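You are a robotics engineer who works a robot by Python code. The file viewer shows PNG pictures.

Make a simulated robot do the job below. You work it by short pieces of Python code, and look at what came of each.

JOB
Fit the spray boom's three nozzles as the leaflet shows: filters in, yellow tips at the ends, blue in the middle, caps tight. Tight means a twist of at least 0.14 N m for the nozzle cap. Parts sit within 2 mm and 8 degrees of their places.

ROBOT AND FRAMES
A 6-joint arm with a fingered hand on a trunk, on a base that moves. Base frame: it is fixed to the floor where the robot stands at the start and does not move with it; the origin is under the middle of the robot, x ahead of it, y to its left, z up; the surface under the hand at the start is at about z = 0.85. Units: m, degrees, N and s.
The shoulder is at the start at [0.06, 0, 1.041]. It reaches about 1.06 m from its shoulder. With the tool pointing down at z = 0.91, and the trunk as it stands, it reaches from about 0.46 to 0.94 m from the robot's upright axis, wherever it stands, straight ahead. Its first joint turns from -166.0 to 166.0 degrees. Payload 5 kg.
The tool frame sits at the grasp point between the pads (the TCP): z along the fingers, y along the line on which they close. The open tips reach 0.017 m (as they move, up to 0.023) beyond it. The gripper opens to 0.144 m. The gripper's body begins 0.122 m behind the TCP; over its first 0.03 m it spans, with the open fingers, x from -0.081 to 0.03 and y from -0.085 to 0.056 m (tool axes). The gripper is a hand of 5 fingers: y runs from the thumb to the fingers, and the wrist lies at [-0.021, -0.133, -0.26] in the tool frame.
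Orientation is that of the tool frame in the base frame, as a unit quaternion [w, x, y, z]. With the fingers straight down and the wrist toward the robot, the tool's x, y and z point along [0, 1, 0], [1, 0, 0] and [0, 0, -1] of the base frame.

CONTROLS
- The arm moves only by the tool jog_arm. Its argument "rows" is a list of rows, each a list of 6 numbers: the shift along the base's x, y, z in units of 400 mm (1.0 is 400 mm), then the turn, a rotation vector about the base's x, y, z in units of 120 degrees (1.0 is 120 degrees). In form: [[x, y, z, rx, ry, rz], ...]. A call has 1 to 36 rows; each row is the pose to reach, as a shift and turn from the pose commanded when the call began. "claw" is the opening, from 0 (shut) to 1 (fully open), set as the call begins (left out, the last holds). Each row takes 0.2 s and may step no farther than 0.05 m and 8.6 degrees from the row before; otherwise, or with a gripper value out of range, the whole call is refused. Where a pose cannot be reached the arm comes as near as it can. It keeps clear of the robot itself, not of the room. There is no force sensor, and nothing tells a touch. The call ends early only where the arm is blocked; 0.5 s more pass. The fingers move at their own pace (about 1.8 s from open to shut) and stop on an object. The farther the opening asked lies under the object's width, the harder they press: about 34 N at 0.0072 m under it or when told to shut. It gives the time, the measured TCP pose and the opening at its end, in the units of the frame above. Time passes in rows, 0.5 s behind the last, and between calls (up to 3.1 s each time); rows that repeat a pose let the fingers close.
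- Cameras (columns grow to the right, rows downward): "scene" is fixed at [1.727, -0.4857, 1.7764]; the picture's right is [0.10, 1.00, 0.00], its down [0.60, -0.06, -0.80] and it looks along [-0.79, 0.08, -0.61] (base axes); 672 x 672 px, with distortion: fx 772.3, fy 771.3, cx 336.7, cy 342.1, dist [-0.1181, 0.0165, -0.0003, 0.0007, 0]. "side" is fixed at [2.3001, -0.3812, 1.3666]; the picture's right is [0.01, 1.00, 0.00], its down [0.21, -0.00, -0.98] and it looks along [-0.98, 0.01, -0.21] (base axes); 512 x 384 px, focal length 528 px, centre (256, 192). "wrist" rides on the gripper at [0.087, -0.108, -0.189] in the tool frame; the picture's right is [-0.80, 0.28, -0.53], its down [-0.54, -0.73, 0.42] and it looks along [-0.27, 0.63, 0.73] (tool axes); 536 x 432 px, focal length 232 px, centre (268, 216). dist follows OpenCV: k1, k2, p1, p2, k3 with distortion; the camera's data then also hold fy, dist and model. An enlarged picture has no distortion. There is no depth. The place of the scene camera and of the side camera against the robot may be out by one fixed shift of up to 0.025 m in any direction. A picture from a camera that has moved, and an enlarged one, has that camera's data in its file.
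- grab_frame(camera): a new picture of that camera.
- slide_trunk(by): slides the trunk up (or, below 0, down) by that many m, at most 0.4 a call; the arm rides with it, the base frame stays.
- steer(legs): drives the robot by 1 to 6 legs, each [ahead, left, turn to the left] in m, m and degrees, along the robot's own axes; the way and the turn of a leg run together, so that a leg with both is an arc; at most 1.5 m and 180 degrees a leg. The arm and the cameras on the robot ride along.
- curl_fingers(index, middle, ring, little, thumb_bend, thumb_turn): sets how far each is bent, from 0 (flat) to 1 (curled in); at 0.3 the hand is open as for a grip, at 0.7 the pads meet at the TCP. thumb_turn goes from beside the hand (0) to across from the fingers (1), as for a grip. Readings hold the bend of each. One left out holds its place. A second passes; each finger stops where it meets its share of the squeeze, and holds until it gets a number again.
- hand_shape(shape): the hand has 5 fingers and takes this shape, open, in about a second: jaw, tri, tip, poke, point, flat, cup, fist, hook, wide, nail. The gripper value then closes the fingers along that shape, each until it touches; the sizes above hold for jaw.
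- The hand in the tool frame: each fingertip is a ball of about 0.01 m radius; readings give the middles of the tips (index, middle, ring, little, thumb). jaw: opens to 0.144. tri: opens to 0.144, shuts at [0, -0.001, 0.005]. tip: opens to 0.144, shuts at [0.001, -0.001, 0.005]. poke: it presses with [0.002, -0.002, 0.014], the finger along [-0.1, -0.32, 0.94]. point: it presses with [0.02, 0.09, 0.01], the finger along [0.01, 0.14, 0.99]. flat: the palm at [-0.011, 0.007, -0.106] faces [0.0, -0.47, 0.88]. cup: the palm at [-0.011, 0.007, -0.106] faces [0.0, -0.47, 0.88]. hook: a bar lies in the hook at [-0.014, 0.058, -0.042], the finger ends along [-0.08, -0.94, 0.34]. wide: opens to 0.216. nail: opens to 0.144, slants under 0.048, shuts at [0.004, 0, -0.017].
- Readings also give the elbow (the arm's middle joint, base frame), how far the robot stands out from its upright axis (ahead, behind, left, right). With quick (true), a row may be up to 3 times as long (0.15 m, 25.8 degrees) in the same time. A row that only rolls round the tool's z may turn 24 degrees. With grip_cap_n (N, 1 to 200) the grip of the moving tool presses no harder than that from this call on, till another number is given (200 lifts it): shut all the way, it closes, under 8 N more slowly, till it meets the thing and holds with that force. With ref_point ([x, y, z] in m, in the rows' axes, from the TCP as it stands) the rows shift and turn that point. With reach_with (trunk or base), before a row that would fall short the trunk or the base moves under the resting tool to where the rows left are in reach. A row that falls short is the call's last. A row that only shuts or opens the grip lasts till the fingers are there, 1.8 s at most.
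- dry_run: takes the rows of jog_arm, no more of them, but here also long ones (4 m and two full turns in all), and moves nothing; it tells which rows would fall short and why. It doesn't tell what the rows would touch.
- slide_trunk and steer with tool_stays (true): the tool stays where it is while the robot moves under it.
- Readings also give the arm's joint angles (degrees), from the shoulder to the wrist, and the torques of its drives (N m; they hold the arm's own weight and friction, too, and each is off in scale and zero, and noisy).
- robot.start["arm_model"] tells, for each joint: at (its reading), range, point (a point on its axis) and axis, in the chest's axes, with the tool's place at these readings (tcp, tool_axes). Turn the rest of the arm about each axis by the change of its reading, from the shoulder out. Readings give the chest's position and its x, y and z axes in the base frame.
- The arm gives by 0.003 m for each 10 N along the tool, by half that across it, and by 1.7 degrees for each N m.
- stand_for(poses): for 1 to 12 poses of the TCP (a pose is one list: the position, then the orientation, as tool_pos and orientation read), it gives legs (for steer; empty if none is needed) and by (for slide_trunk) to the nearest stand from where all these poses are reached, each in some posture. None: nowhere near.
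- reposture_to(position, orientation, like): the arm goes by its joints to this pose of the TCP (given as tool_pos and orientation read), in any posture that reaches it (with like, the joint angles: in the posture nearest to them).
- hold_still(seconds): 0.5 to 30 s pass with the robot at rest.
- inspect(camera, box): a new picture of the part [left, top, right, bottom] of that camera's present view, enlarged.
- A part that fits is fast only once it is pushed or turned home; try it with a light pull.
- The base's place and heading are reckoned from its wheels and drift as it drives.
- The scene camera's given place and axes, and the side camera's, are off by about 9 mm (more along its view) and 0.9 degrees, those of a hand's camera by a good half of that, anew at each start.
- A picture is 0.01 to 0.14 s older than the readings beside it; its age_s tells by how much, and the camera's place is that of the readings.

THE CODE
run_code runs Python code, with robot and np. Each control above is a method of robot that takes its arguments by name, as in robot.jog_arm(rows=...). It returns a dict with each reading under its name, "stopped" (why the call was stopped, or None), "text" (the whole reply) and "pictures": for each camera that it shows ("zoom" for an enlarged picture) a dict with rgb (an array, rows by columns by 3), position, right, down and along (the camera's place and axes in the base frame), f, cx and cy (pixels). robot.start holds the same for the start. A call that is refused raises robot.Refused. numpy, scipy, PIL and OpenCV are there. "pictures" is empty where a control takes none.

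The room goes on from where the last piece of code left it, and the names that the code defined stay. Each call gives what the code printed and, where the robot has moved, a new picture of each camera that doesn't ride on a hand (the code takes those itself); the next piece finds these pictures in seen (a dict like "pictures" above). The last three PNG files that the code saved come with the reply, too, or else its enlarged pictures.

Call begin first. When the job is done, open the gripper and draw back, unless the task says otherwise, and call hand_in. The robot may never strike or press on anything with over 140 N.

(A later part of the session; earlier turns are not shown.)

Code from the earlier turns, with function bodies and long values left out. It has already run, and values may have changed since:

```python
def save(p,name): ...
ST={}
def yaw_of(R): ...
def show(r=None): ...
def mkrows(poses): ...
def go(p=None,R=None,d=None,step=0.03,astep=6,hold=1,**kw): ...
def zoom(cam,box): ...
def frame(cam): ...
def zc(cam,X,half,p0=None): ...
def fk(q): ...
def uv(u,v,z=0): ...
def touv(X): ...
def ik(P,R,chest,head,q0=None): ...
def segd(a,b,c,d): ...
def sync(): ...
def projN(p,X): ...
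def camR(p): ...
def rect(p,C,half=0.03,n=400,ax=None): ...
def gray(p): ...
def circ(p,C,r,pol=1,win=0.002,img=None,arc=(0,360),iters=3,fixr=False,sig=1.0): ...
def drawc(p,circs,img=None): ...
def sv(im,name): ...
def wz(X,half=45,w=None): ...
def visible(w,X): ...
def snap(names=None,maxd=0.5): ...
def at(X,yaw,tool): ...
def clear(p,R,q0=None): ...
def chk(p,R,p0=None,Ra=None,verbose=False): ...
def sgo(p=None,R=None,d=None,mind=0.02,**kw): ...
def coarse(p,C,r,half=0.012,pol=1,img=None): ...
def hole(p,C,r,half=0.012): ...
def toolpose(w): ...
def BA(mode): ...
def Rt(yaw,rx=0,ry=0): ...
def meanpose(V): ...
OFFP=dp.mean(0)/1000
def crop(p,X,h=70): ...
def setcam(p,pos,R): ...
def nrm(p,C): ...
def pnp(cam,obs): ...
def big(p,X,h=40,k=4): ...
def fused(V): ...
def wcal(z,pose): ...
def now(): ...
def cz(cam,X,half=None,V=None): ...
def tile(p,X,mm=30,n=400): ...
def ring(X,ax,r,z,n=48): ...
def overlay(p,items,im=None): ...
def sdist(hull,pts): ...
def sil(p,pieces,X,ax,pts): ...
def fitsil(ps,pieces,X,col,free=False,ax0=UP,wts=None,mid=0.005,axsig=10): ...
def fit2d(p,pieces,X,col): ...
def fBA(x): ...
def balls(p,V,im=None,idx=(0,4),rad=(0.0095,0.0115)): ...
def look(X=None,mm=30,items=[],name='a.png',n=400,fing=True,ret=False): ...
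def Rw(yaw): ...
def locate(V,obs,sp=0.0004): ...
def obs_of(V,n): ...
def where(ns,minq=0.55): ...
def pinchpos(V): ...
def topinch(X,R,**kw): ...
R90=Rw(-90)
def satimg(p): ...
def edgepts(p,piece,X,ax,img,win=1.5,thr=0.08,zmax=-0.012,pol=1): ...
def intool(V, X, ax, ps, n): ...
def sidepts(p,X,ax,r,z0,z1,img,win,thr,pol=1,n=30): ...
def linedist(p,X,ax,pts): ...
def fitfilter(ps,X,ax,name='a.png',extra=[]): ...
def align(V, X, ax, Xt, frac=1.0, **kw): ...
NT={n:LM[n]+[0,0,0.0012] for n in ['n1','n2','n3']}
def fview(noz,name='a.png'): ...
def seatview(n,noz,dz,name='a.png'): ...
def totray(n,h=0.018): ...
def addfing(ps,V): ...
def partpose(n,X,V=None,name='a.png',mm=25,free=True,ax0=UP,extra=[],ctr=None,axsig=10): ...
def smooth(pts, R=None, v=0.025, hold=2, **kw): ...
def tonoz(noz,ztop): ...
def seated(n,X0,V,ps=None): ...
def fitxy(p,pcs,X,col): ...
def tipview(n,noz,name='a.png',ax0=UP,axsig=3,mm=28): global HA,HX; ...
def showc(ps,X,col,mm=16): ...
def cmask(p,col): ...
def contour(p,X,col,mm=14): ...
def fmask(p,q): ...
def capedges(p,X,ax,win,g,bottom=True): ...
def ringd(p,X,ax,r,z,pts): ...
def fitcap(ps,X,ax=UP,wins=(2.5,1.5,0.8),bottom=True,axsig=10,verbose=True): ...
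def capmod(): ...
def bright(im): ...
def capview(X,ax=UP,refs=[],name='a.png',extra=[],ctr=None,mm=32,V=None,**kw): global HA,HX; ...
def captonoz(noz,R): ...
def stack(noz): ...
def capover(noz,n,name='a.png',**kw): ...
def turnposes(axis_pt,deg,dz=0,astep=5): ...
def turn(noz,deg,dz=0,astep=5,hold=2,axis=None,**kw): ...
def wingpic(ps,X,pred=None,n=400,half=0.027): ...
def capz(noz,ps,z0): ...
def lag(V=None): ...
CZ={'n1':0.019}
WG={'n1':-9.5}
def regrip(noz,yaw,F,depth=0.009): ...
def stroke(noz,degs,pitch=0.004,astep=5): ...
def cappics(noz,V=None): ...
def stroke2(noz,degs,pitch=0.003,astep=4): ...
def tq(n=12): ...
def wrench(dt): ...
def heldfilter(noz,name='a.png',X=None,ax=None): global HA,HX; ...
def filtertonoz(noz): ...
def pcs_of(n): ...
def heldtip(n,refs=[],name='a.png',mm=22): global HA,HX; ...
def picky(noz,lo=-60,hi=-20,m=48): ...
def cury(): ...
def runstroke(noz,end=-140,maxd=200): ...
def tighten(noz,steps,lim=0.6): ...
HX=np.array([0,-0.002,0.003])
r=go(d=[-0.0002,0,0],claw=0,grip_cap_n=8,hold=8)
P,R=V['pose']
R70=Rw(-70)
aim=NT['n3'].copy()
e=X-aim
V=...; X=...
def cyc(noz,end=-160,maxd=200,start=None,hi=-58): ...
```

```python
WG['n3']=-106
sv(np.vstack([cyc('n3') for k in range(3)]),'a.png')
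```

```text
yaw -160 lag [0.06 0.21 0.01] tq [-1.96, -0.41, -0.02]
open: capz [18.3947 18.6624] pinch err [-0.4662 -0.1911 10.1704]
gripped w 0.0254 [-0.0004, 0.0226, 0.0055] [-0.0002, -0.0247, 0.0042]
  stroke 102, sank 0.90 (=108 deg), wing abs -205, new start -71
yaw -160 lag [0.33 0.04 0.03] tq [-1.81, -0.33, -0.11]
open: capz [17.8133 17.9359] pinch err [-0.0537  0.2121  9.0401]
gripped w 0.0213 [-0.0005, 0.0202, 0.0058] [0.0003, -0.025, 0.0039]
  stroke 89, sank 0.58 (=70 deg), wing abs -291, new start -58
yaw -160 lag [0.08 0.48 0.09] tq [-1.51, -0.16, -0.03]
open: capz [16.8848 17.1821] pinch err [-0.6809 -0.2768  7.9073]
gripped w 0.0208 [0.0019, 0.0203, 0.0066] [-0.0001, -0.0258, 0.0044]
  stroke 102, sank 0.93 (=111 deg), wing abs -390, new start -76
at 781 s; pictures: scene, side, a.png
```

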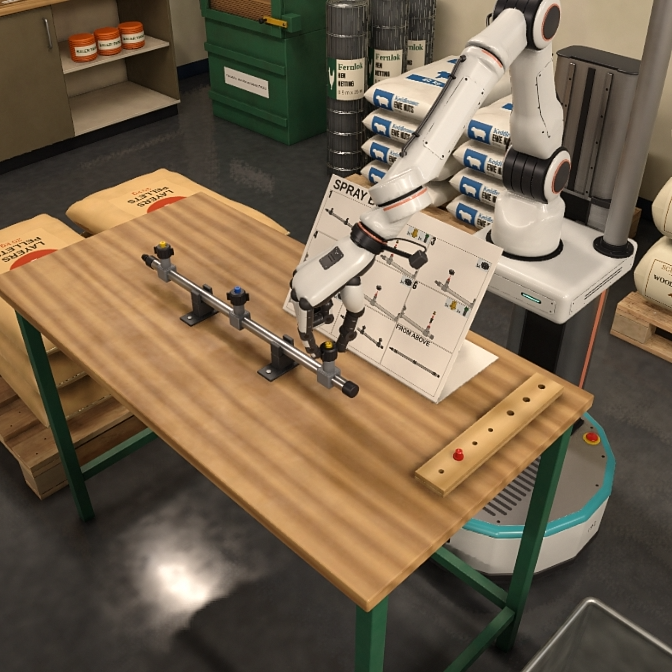

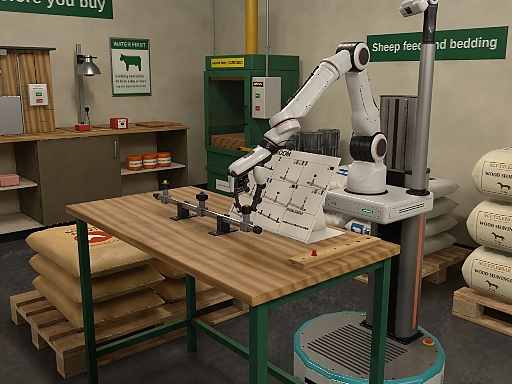

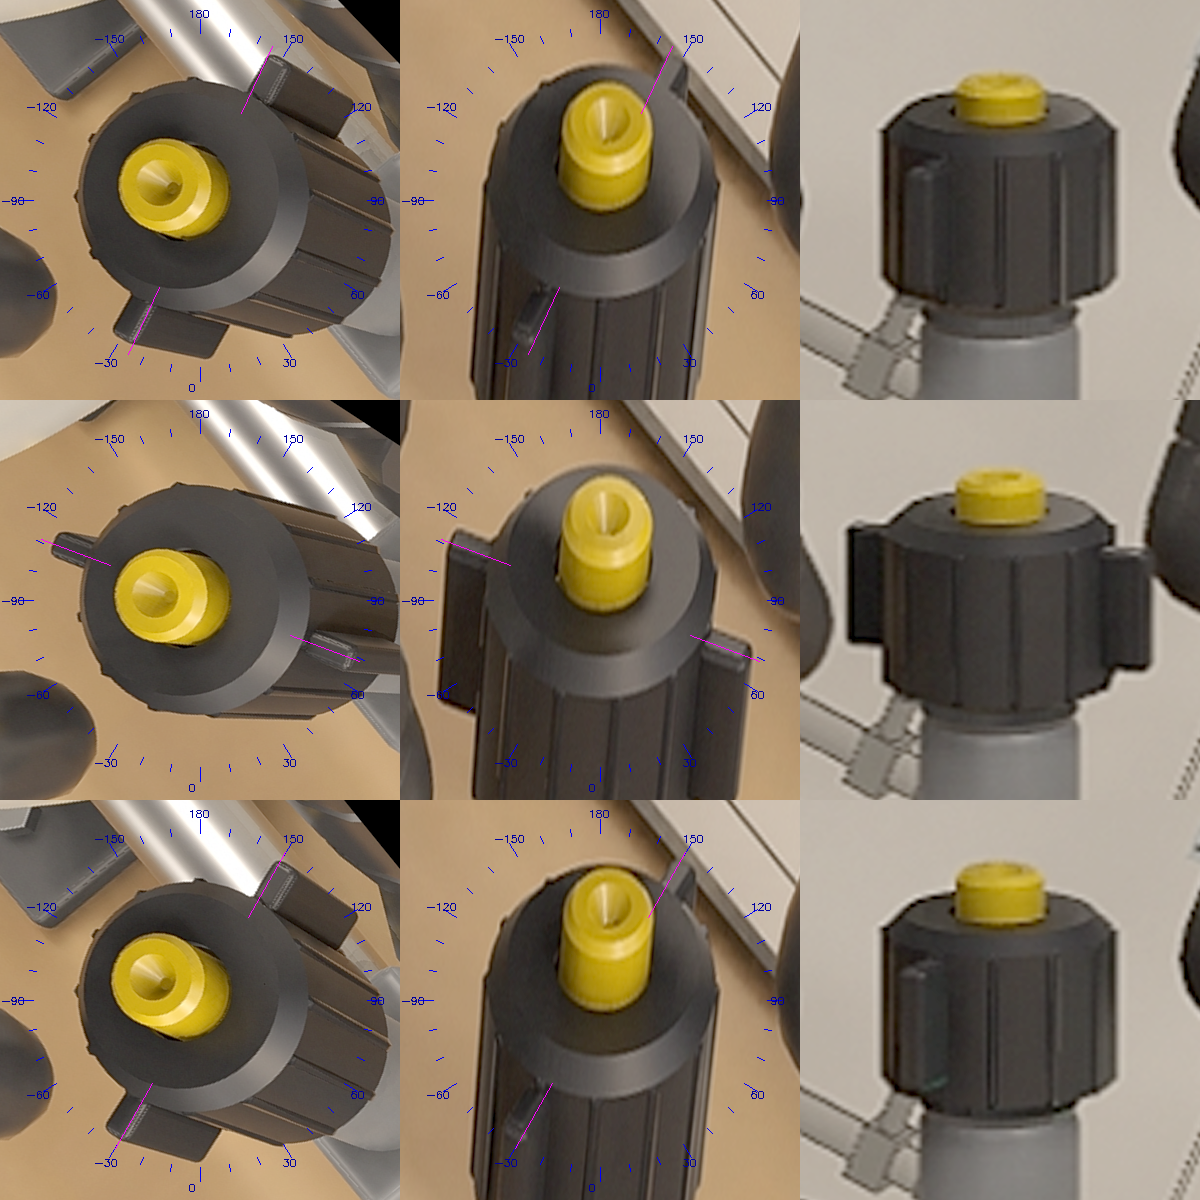

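```python
WG['n3']=-392
sv(np.vstack([cyc('n3') for k in range(3)]),'a.png')
```

```text
yaw -160 lag [0.14 0.47 0.06] tq [-1.58, -0.3, 0.0]
open: capz [16.3057 16.2475] pinch err [-0.0756  0.1741  7.3073]
gripped w 0.0251 [-0.0003, 0.0218, 0.005] [0.0, -0.0243, 0.0039]
  stroke 84, sank 0.58 (=69 deg), wing abs -473, new start -58
yaw -160 lag [-0.06  0.13 -0.16] tq [-1.16, 0.77, -0.27]
open: capz [15.3478 15.6462] pinch err [0.2697 0.1049 6.7403]
gripped w 0.0243 [0.0013, 0.021, 0.0049] [0.0, -0.0254, 0.0041]
  stroke 102, sank 0.96 (=115 deg), wing abs -572, new start -78
yaw -160 lag [ 0.26  0.29 -0.16] tq [-2.65, -0.48, 0.18]
open: capz [14.7657 14.9508] pinch err [-0.0501 -0.7248  5.7599]
gripped w 0.0259 [0.0006, 0.0198, 0.0056] [0.0008, -0.0245, 0.0037]
  stroke 82, sank 0.58 (=70 deg), wing abs -651, new start -58
at 824 s; pictures: scene, side, a.png
```

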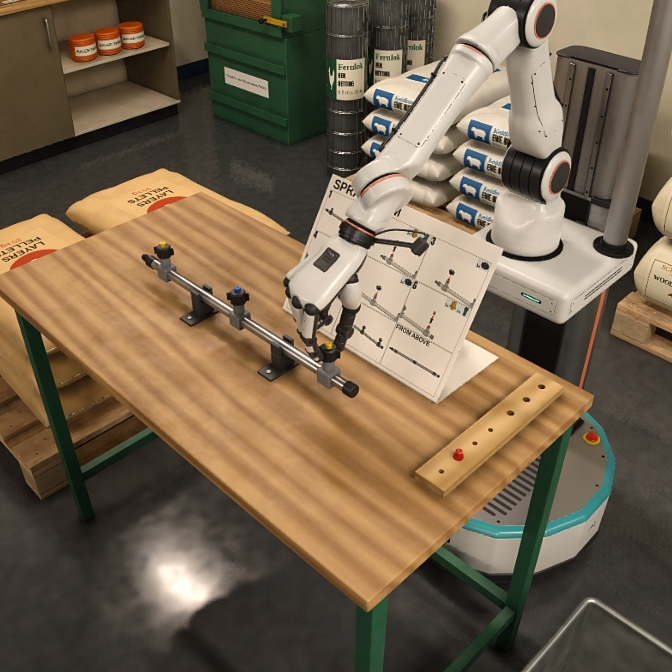

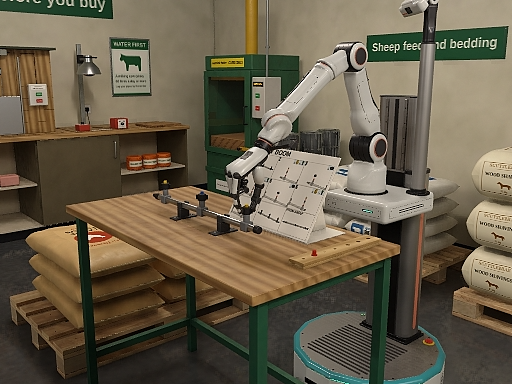

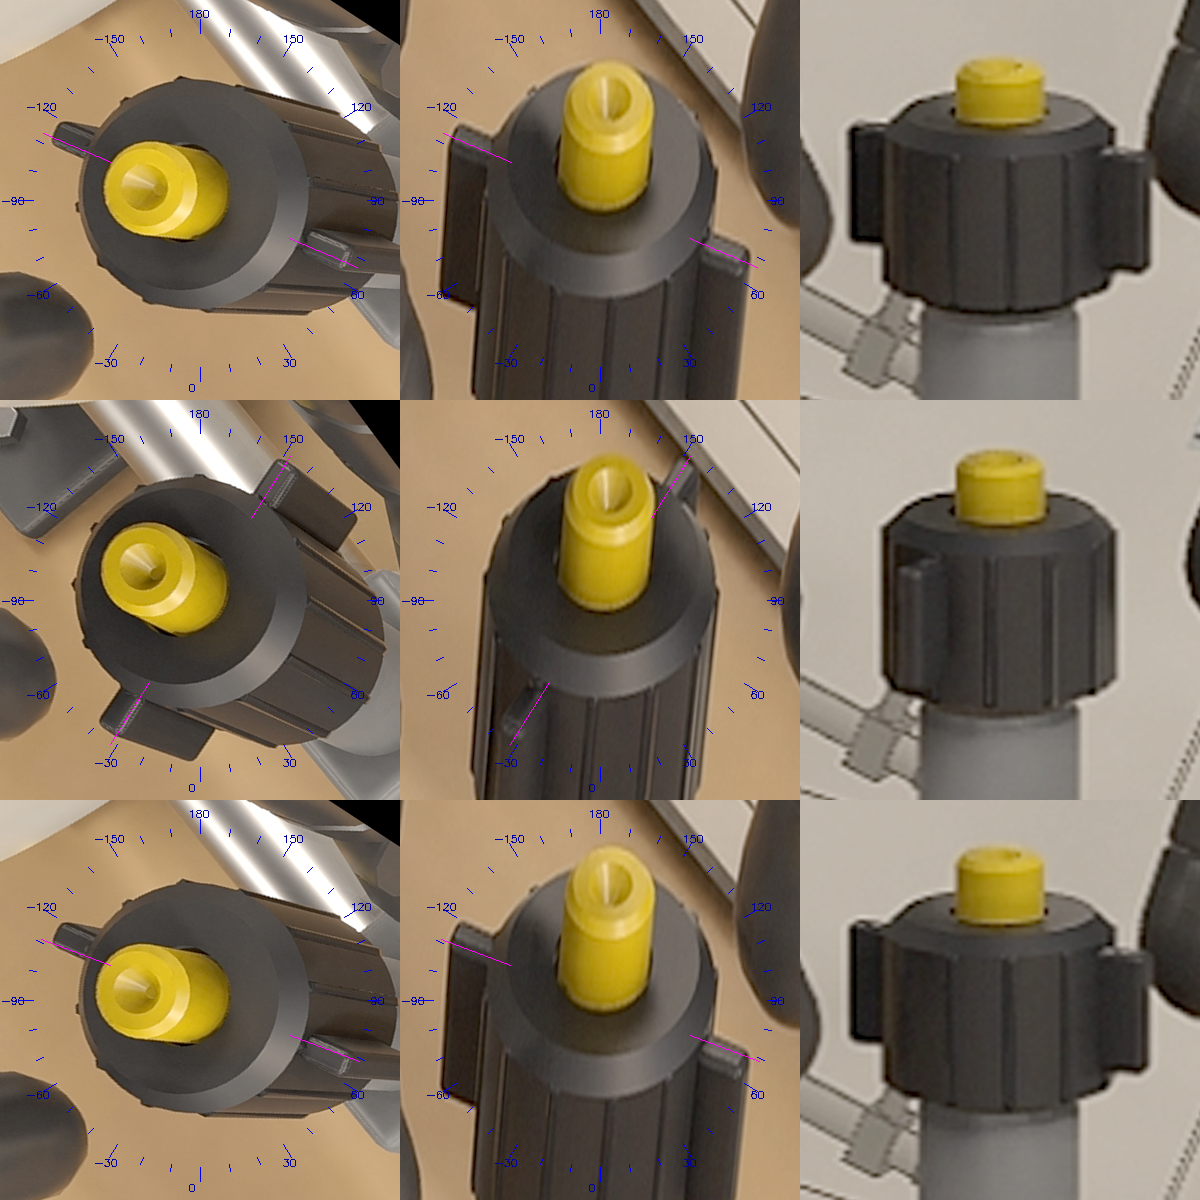

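```python
WG['n3']=-654
stroke('n3',[58],pitch=0.003,astep=4); WG['n3']+=2
w0=regrip('n3',-130,10)
w1=tighten('n3',[12,10,8,5,4,3,3],lim=0.65)
sv(np.vstack([w0,w1]),'a.png')
```

```text
yaw -116 lag [-0.2   0.1   0.34] tq [-1.4, -0.56, -0.07] w 0.0241 [0.0001, 0.0209, 0.0065] [-0.0006, -0.025, 0.004]
capz [14.2459 14.5093]
open: capz [14.2224 14.5175] pinch err [-0.2552 -0.1363  5.7582]
gripped w 0.0222 [0.0006, 0.0208, 0.0061] [-0.0001, -0.0251, 0.0039]
yaw -142 lag [0.19 0.31 0.31] tq [-1.05, 0.4, -0.24] thumb [-0.0014, -0.0261, 0.0044] pred wing -2 z [14.2034 14.3961]
yaw -152 lag [0.33 0.18 0.03] tq [-1.2, 0.34, -0.14] thumb [-0.0005, -0.0248, 0.0039] pred wing -12 z [14.1457 14.4329]
yaw -160 lag [0.14 0.21 0.26] tq [-1.09, 0.22, -0.08] thumb [-0.0003, -0.0253, 0.0035] pred wing -20 z [14.0815 14.362 ]
yaw -165 lag [0.04 0.42 0.28] tq [-1.16, 0.77, -0.03] thumb [-0.0003, -0.0253, 0.0035] pred wing -25 z [14.0422 14.4176]
yaw -169 lag [0.16 0.16 0.29] tq [-0.9, 0.62, -0.01] thumb [-0.0003, -0.0253, 0.0035] pred wing -29 z [14.0431 14.395 ]
yaw -172 lag [0.07 0.24 0.75] tq [-0.87, 0.86, -0.12] thumb [-0.0003, -0.0253, 0.0035] pred wing -32 z [14.0346 14.3194]
at 839 s; pictures: scene, side, a.png
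```

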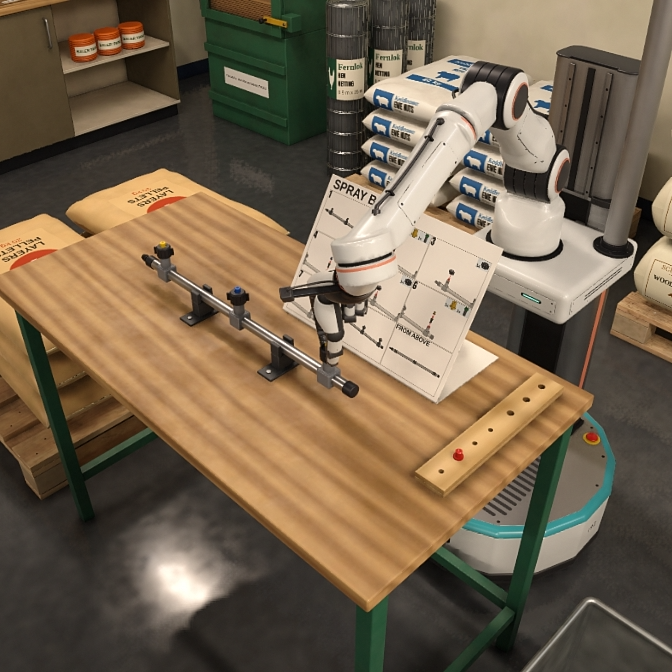

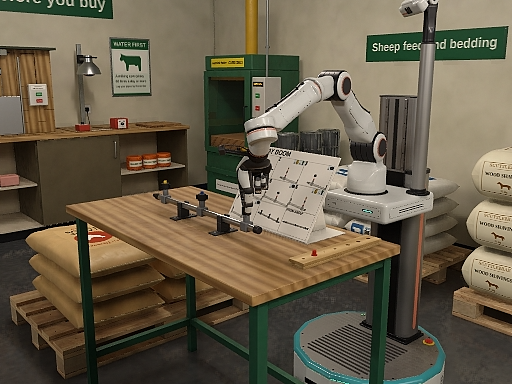

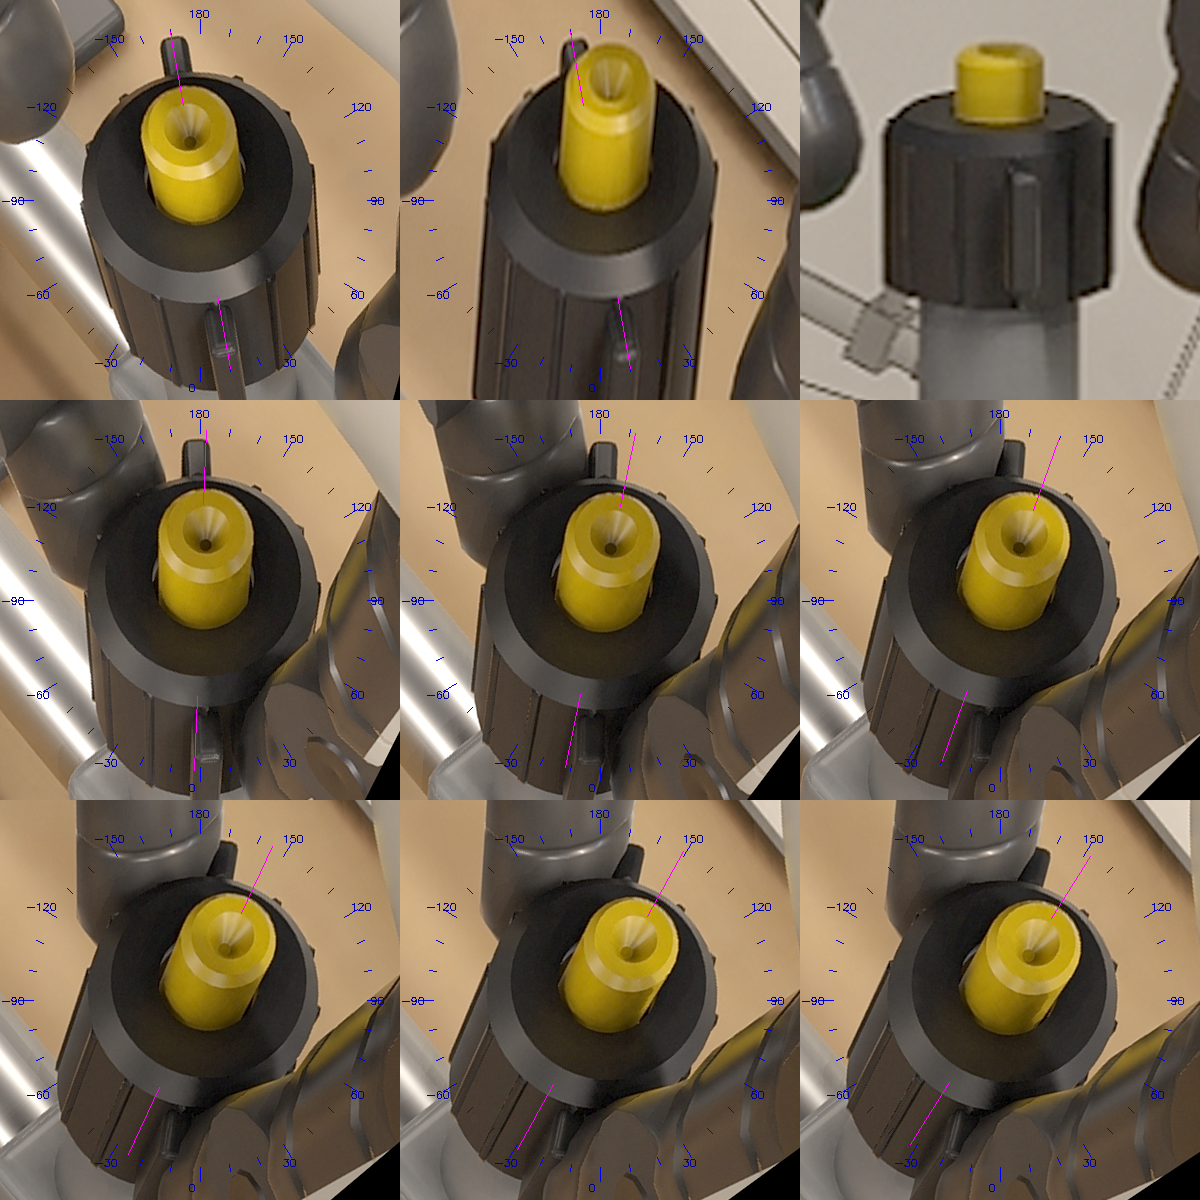

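```python
WG['n3']=-736
w1=tighten('n3',[3,2],lim=0.85)
t1=tq(10); l1=lag()
go(claw=0.052/0.144+0.005,hold=5)
t0=tq(10); l0=lag(); print('lag',l1,l0,'-> %.2f N m'%((l1-l0)[2]/1.7)); W,J=wrench(t1-t0); print('wrench',W)
V,ps,z=cappics('n3'); print(z*1000)
sv(np.vstack([w1,wingpic(ps,NT['n3']+[0,0,CZ['n3']],-18)]),'a.png')
```

```text
yaw -175 lag [0.11 0.26 0.56] tq [-1.43, 0.41, 0.03] thumb [-0.0003, -0.0253, 0.0035] pred wing -19 z [14.0115 14.3251]
yaw -177 lag [-0.01 -0.02  0.59] tq [-0.82, 0.72, 0.04] thumb [-0.0005, -0.0251, 0.0036] pred wing -21 z [14.0209 14.3822]
lag [ 0.0103 -0.0296  0.6698] [ 0.0043 -0.067   0.1728] -> 0.29 N m
wrench [ 1.6309  1.568   0.0913  0.0743 -0.033  -0.2935]
[13.989  14.2784]
at 854 s; pictures: scene, side, a.png
```

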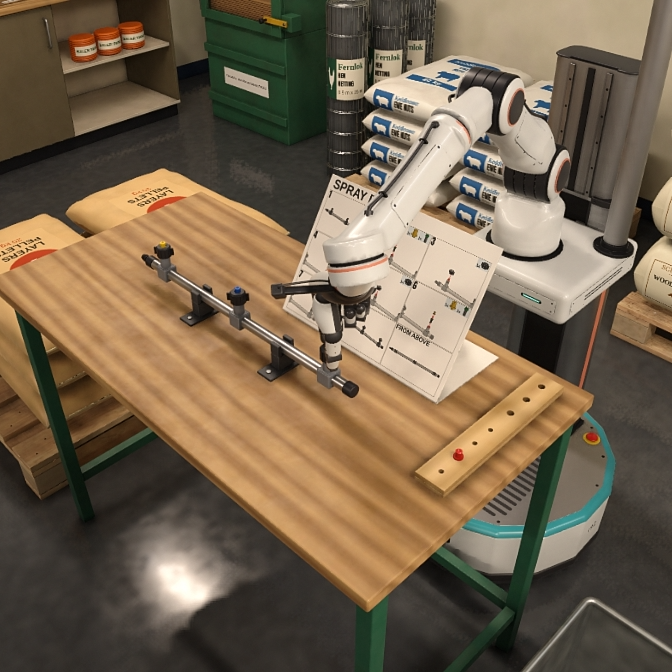

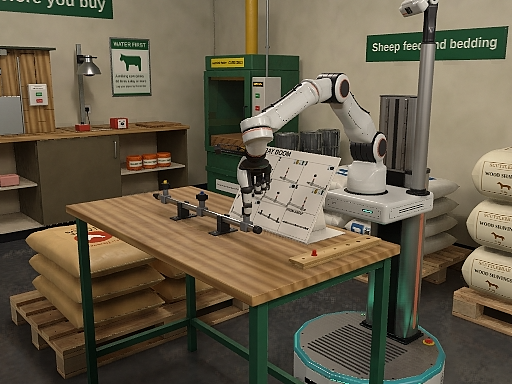

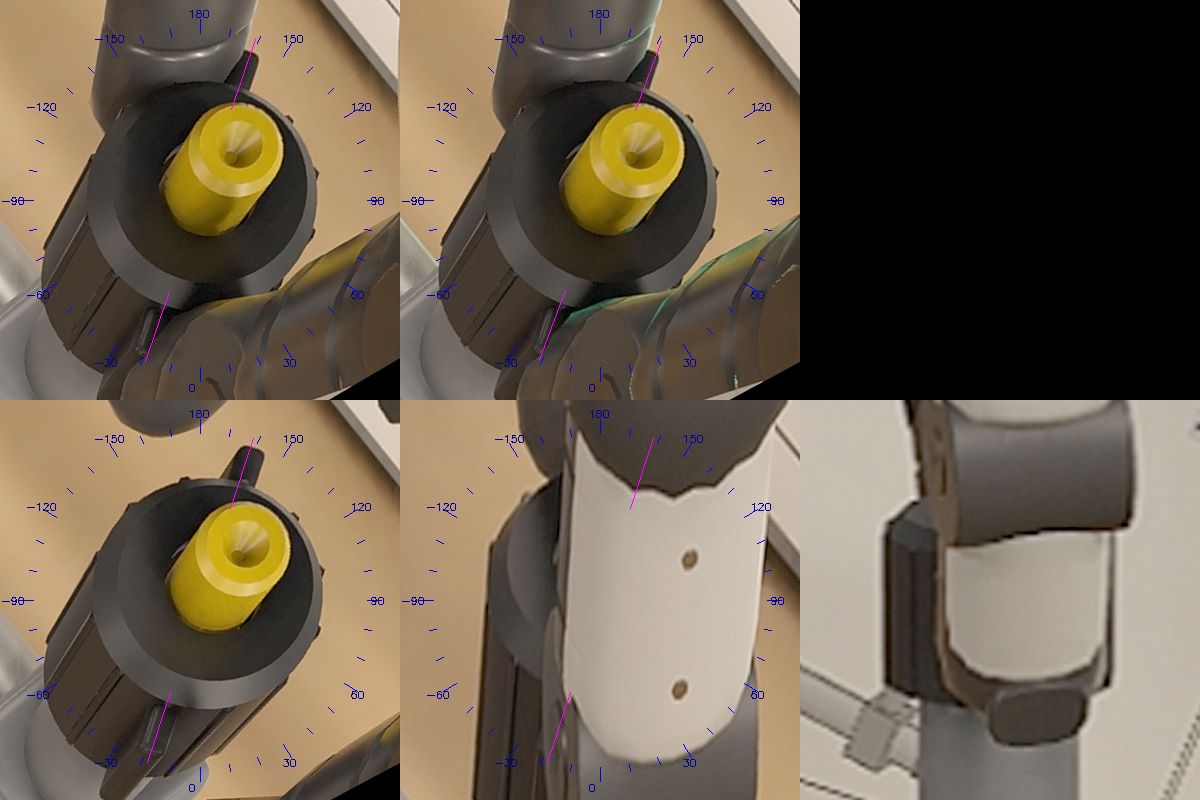

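```python
go(d=[0,0,0.06],step=0.012,hold=0)
sgo(uv(0.30,0.80,1.10),R90,astep=6,hold=0)
sgo(uv(0.45,0.82,1.20),R90,hold=3)
rows=[[],[]]
for n,t,col in [('n1','y2','y'),('n2','b','b'),('n3','y1','y')]:
    c=NT[n]+[0,0,0.005]; ps=[cz('scene',c),cz('side',c)]
    z=capz(n,ps,0.014)
    cs=[contour(p,NT[n]+[0,0,0.019],col) for p in ps]
    pc=[[(0.005,0),(0.0059,-0.001),(0.0059,-0.009)]]
    X,ax,info,_=fitsil(ps,pc,NT[n]+[0,0,0.023],col)
    print(n,'cap top',z*1000,'tip top',(X-NT[n])*1000,info)
    for k in (0,1): rows[k].append(bright(tile(ps[k],c,35)['rgb']))
sv(np.vstack([np.hstack(r) for r in rows]),'a.png')
save(zoom('scene',[335,300,447,412]),'b.png')
save(zoom('scene',[400,360,580,540]),'c.png')
```

```text
n1 cap top [13.8952 13.7468] tip top [ 2.5507  0.3042 23.9993] [(115, 0.23, 0.77), (61, 0.31, 0.56)]
n2 cap top [14.1177 14.2949] tip top [ 0.4363  0.3701 22.799 ] [(126, 0.08, 0.96), (66, 0.04, 0.85)]
n3 cap top [13.9895 14.2225] tip top [ 0.4606  0.1626 22.7948] [(142, 0.28, 0.65), (72, -0.1, 0.94)]
at 861 s; pictures: scene, side, a.png, b.png, c.png
```

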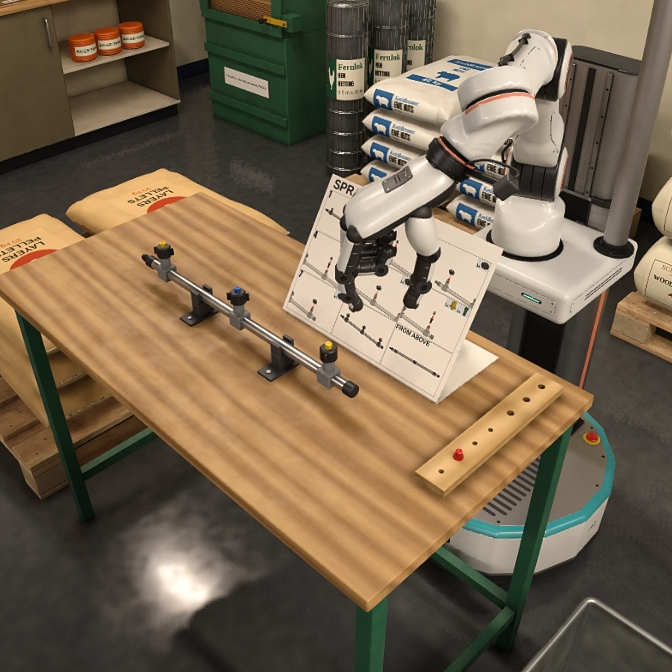

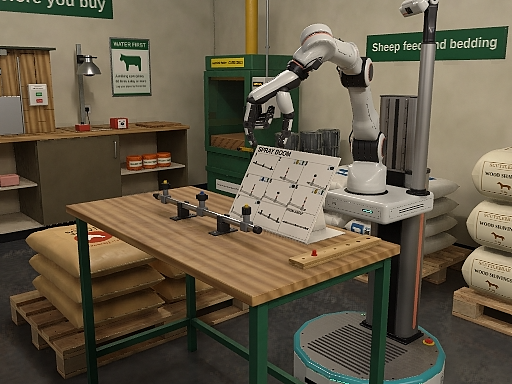

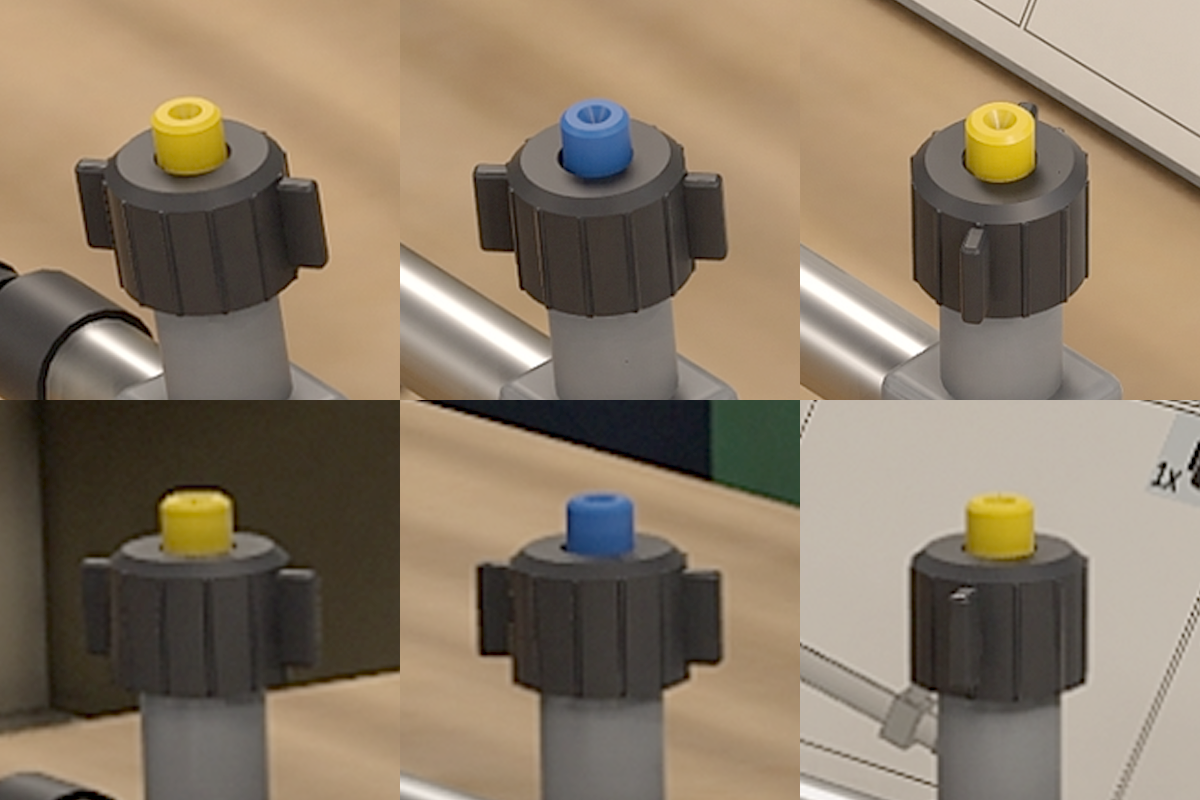

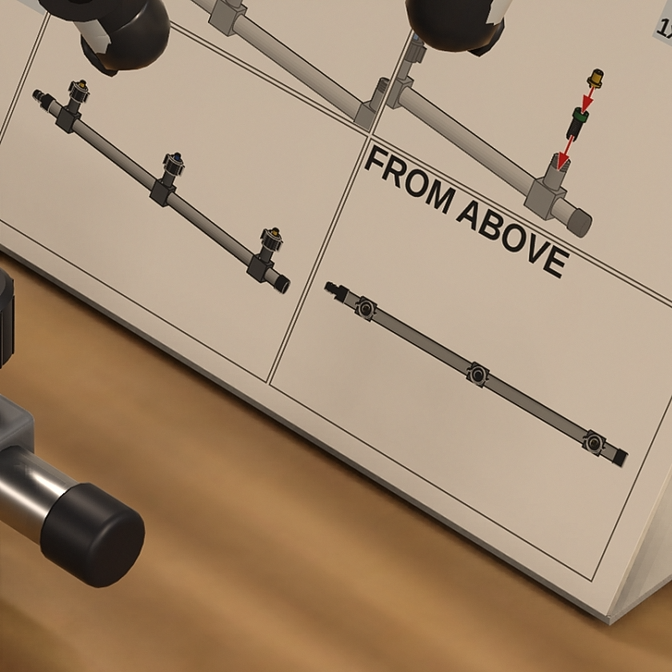

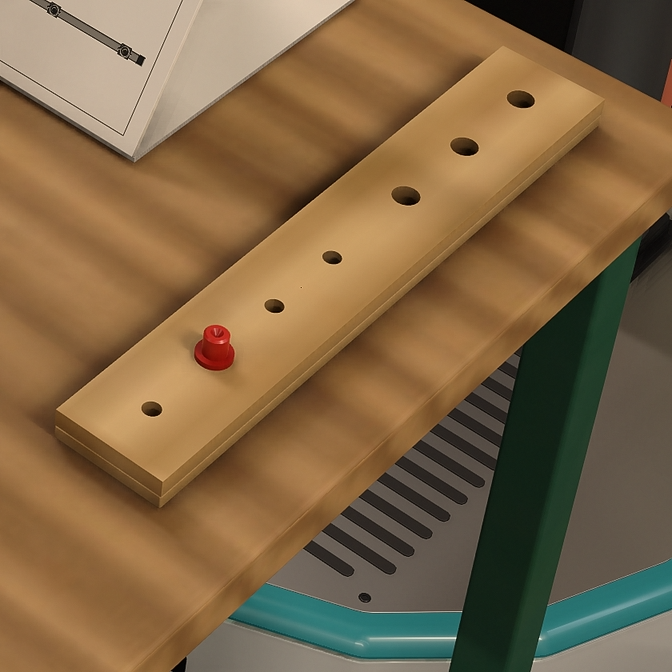

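```python
p,R=at(NT['n1'],R90,[0.04,0,0.075])
sgo(uv(0.0,0.80,1.12),R90,step=0.04,hold=0); sgo(p,R90,step=0.03,hold=3)
V=now(); c=NT['n1']+[0,0,0.019]; ps=[cz('scene',c),cz('side',c),cz('wrist',c,V=V)]
pc=[[(0.005,0),(0.0059,-0.001),(0.0059,-0.009)]]
X,ax,info,_=fitsil([ps[0],ps[2]],pc,NT['n1']+[0,0,0.023],'y'); print('n1 tip top',(X-NT['n1'])*1000,info)
sv(np.hstack([bright(tile(p,c,25)['rgb']) for p in ps]),'a.png')
sgo(d=[0,0,0.12],hold=0); sgo(uv(0.1,0.72,1.27),Rw(-70),step=0.04,hold=0); sgo(uv(0.27,0.62,1.30),Rw(-55),step=0.04,hold=1)
r=go(claw=1.0,grip_cap_n=200,hold=8); show()
```

```text
n1 tip top [ 0.6794 -0.0199 23.0211] [(114, 0.25, 0.76), (107, 0.27, 0.57)]
t 881.2 p [0.6048, -0.3004, 1.2997] yaw -55.1 z [-0.0038 -0.0012 -1.    ] w 0.1374 stop None J [0.7, -13.2, 0.0, 95.1, -23.1, 72.0, -15.1]
at 881 s; pictures: scene, side, a.png
```

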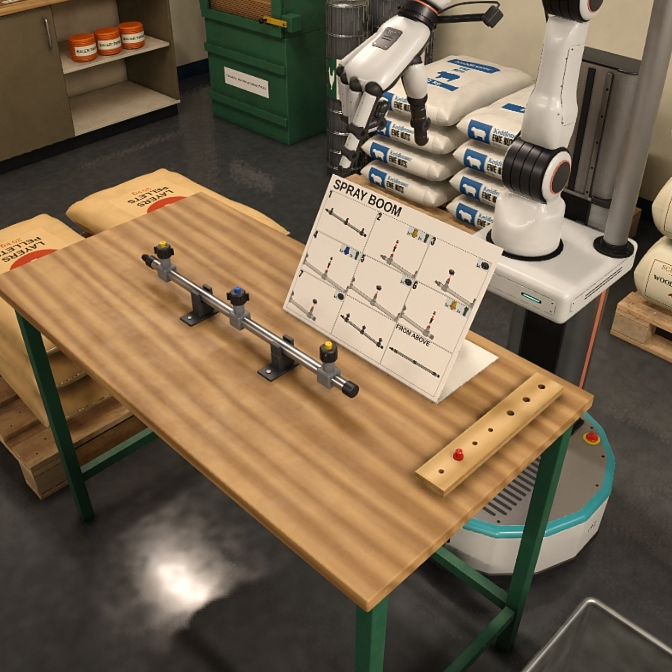

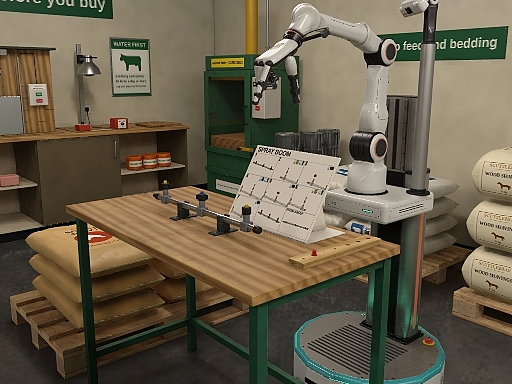

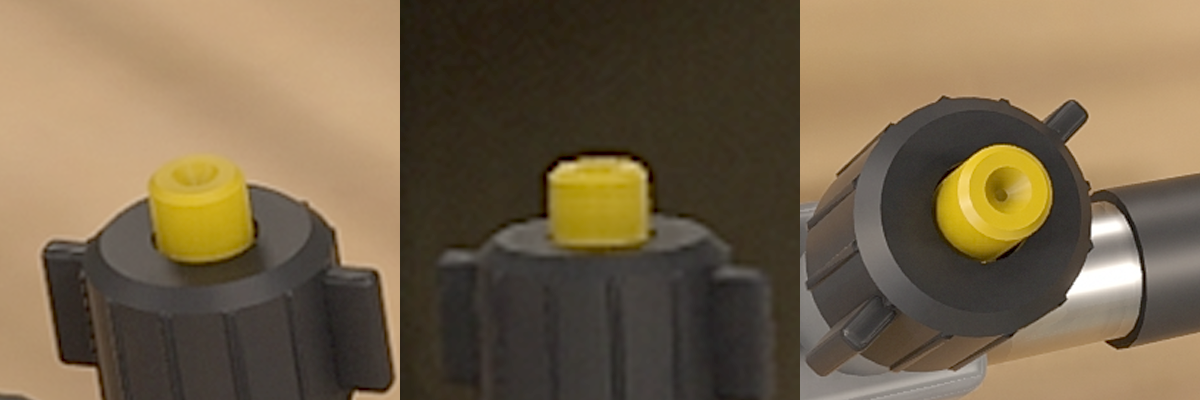

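Request:
hand_in()

```text
Handed in.
```

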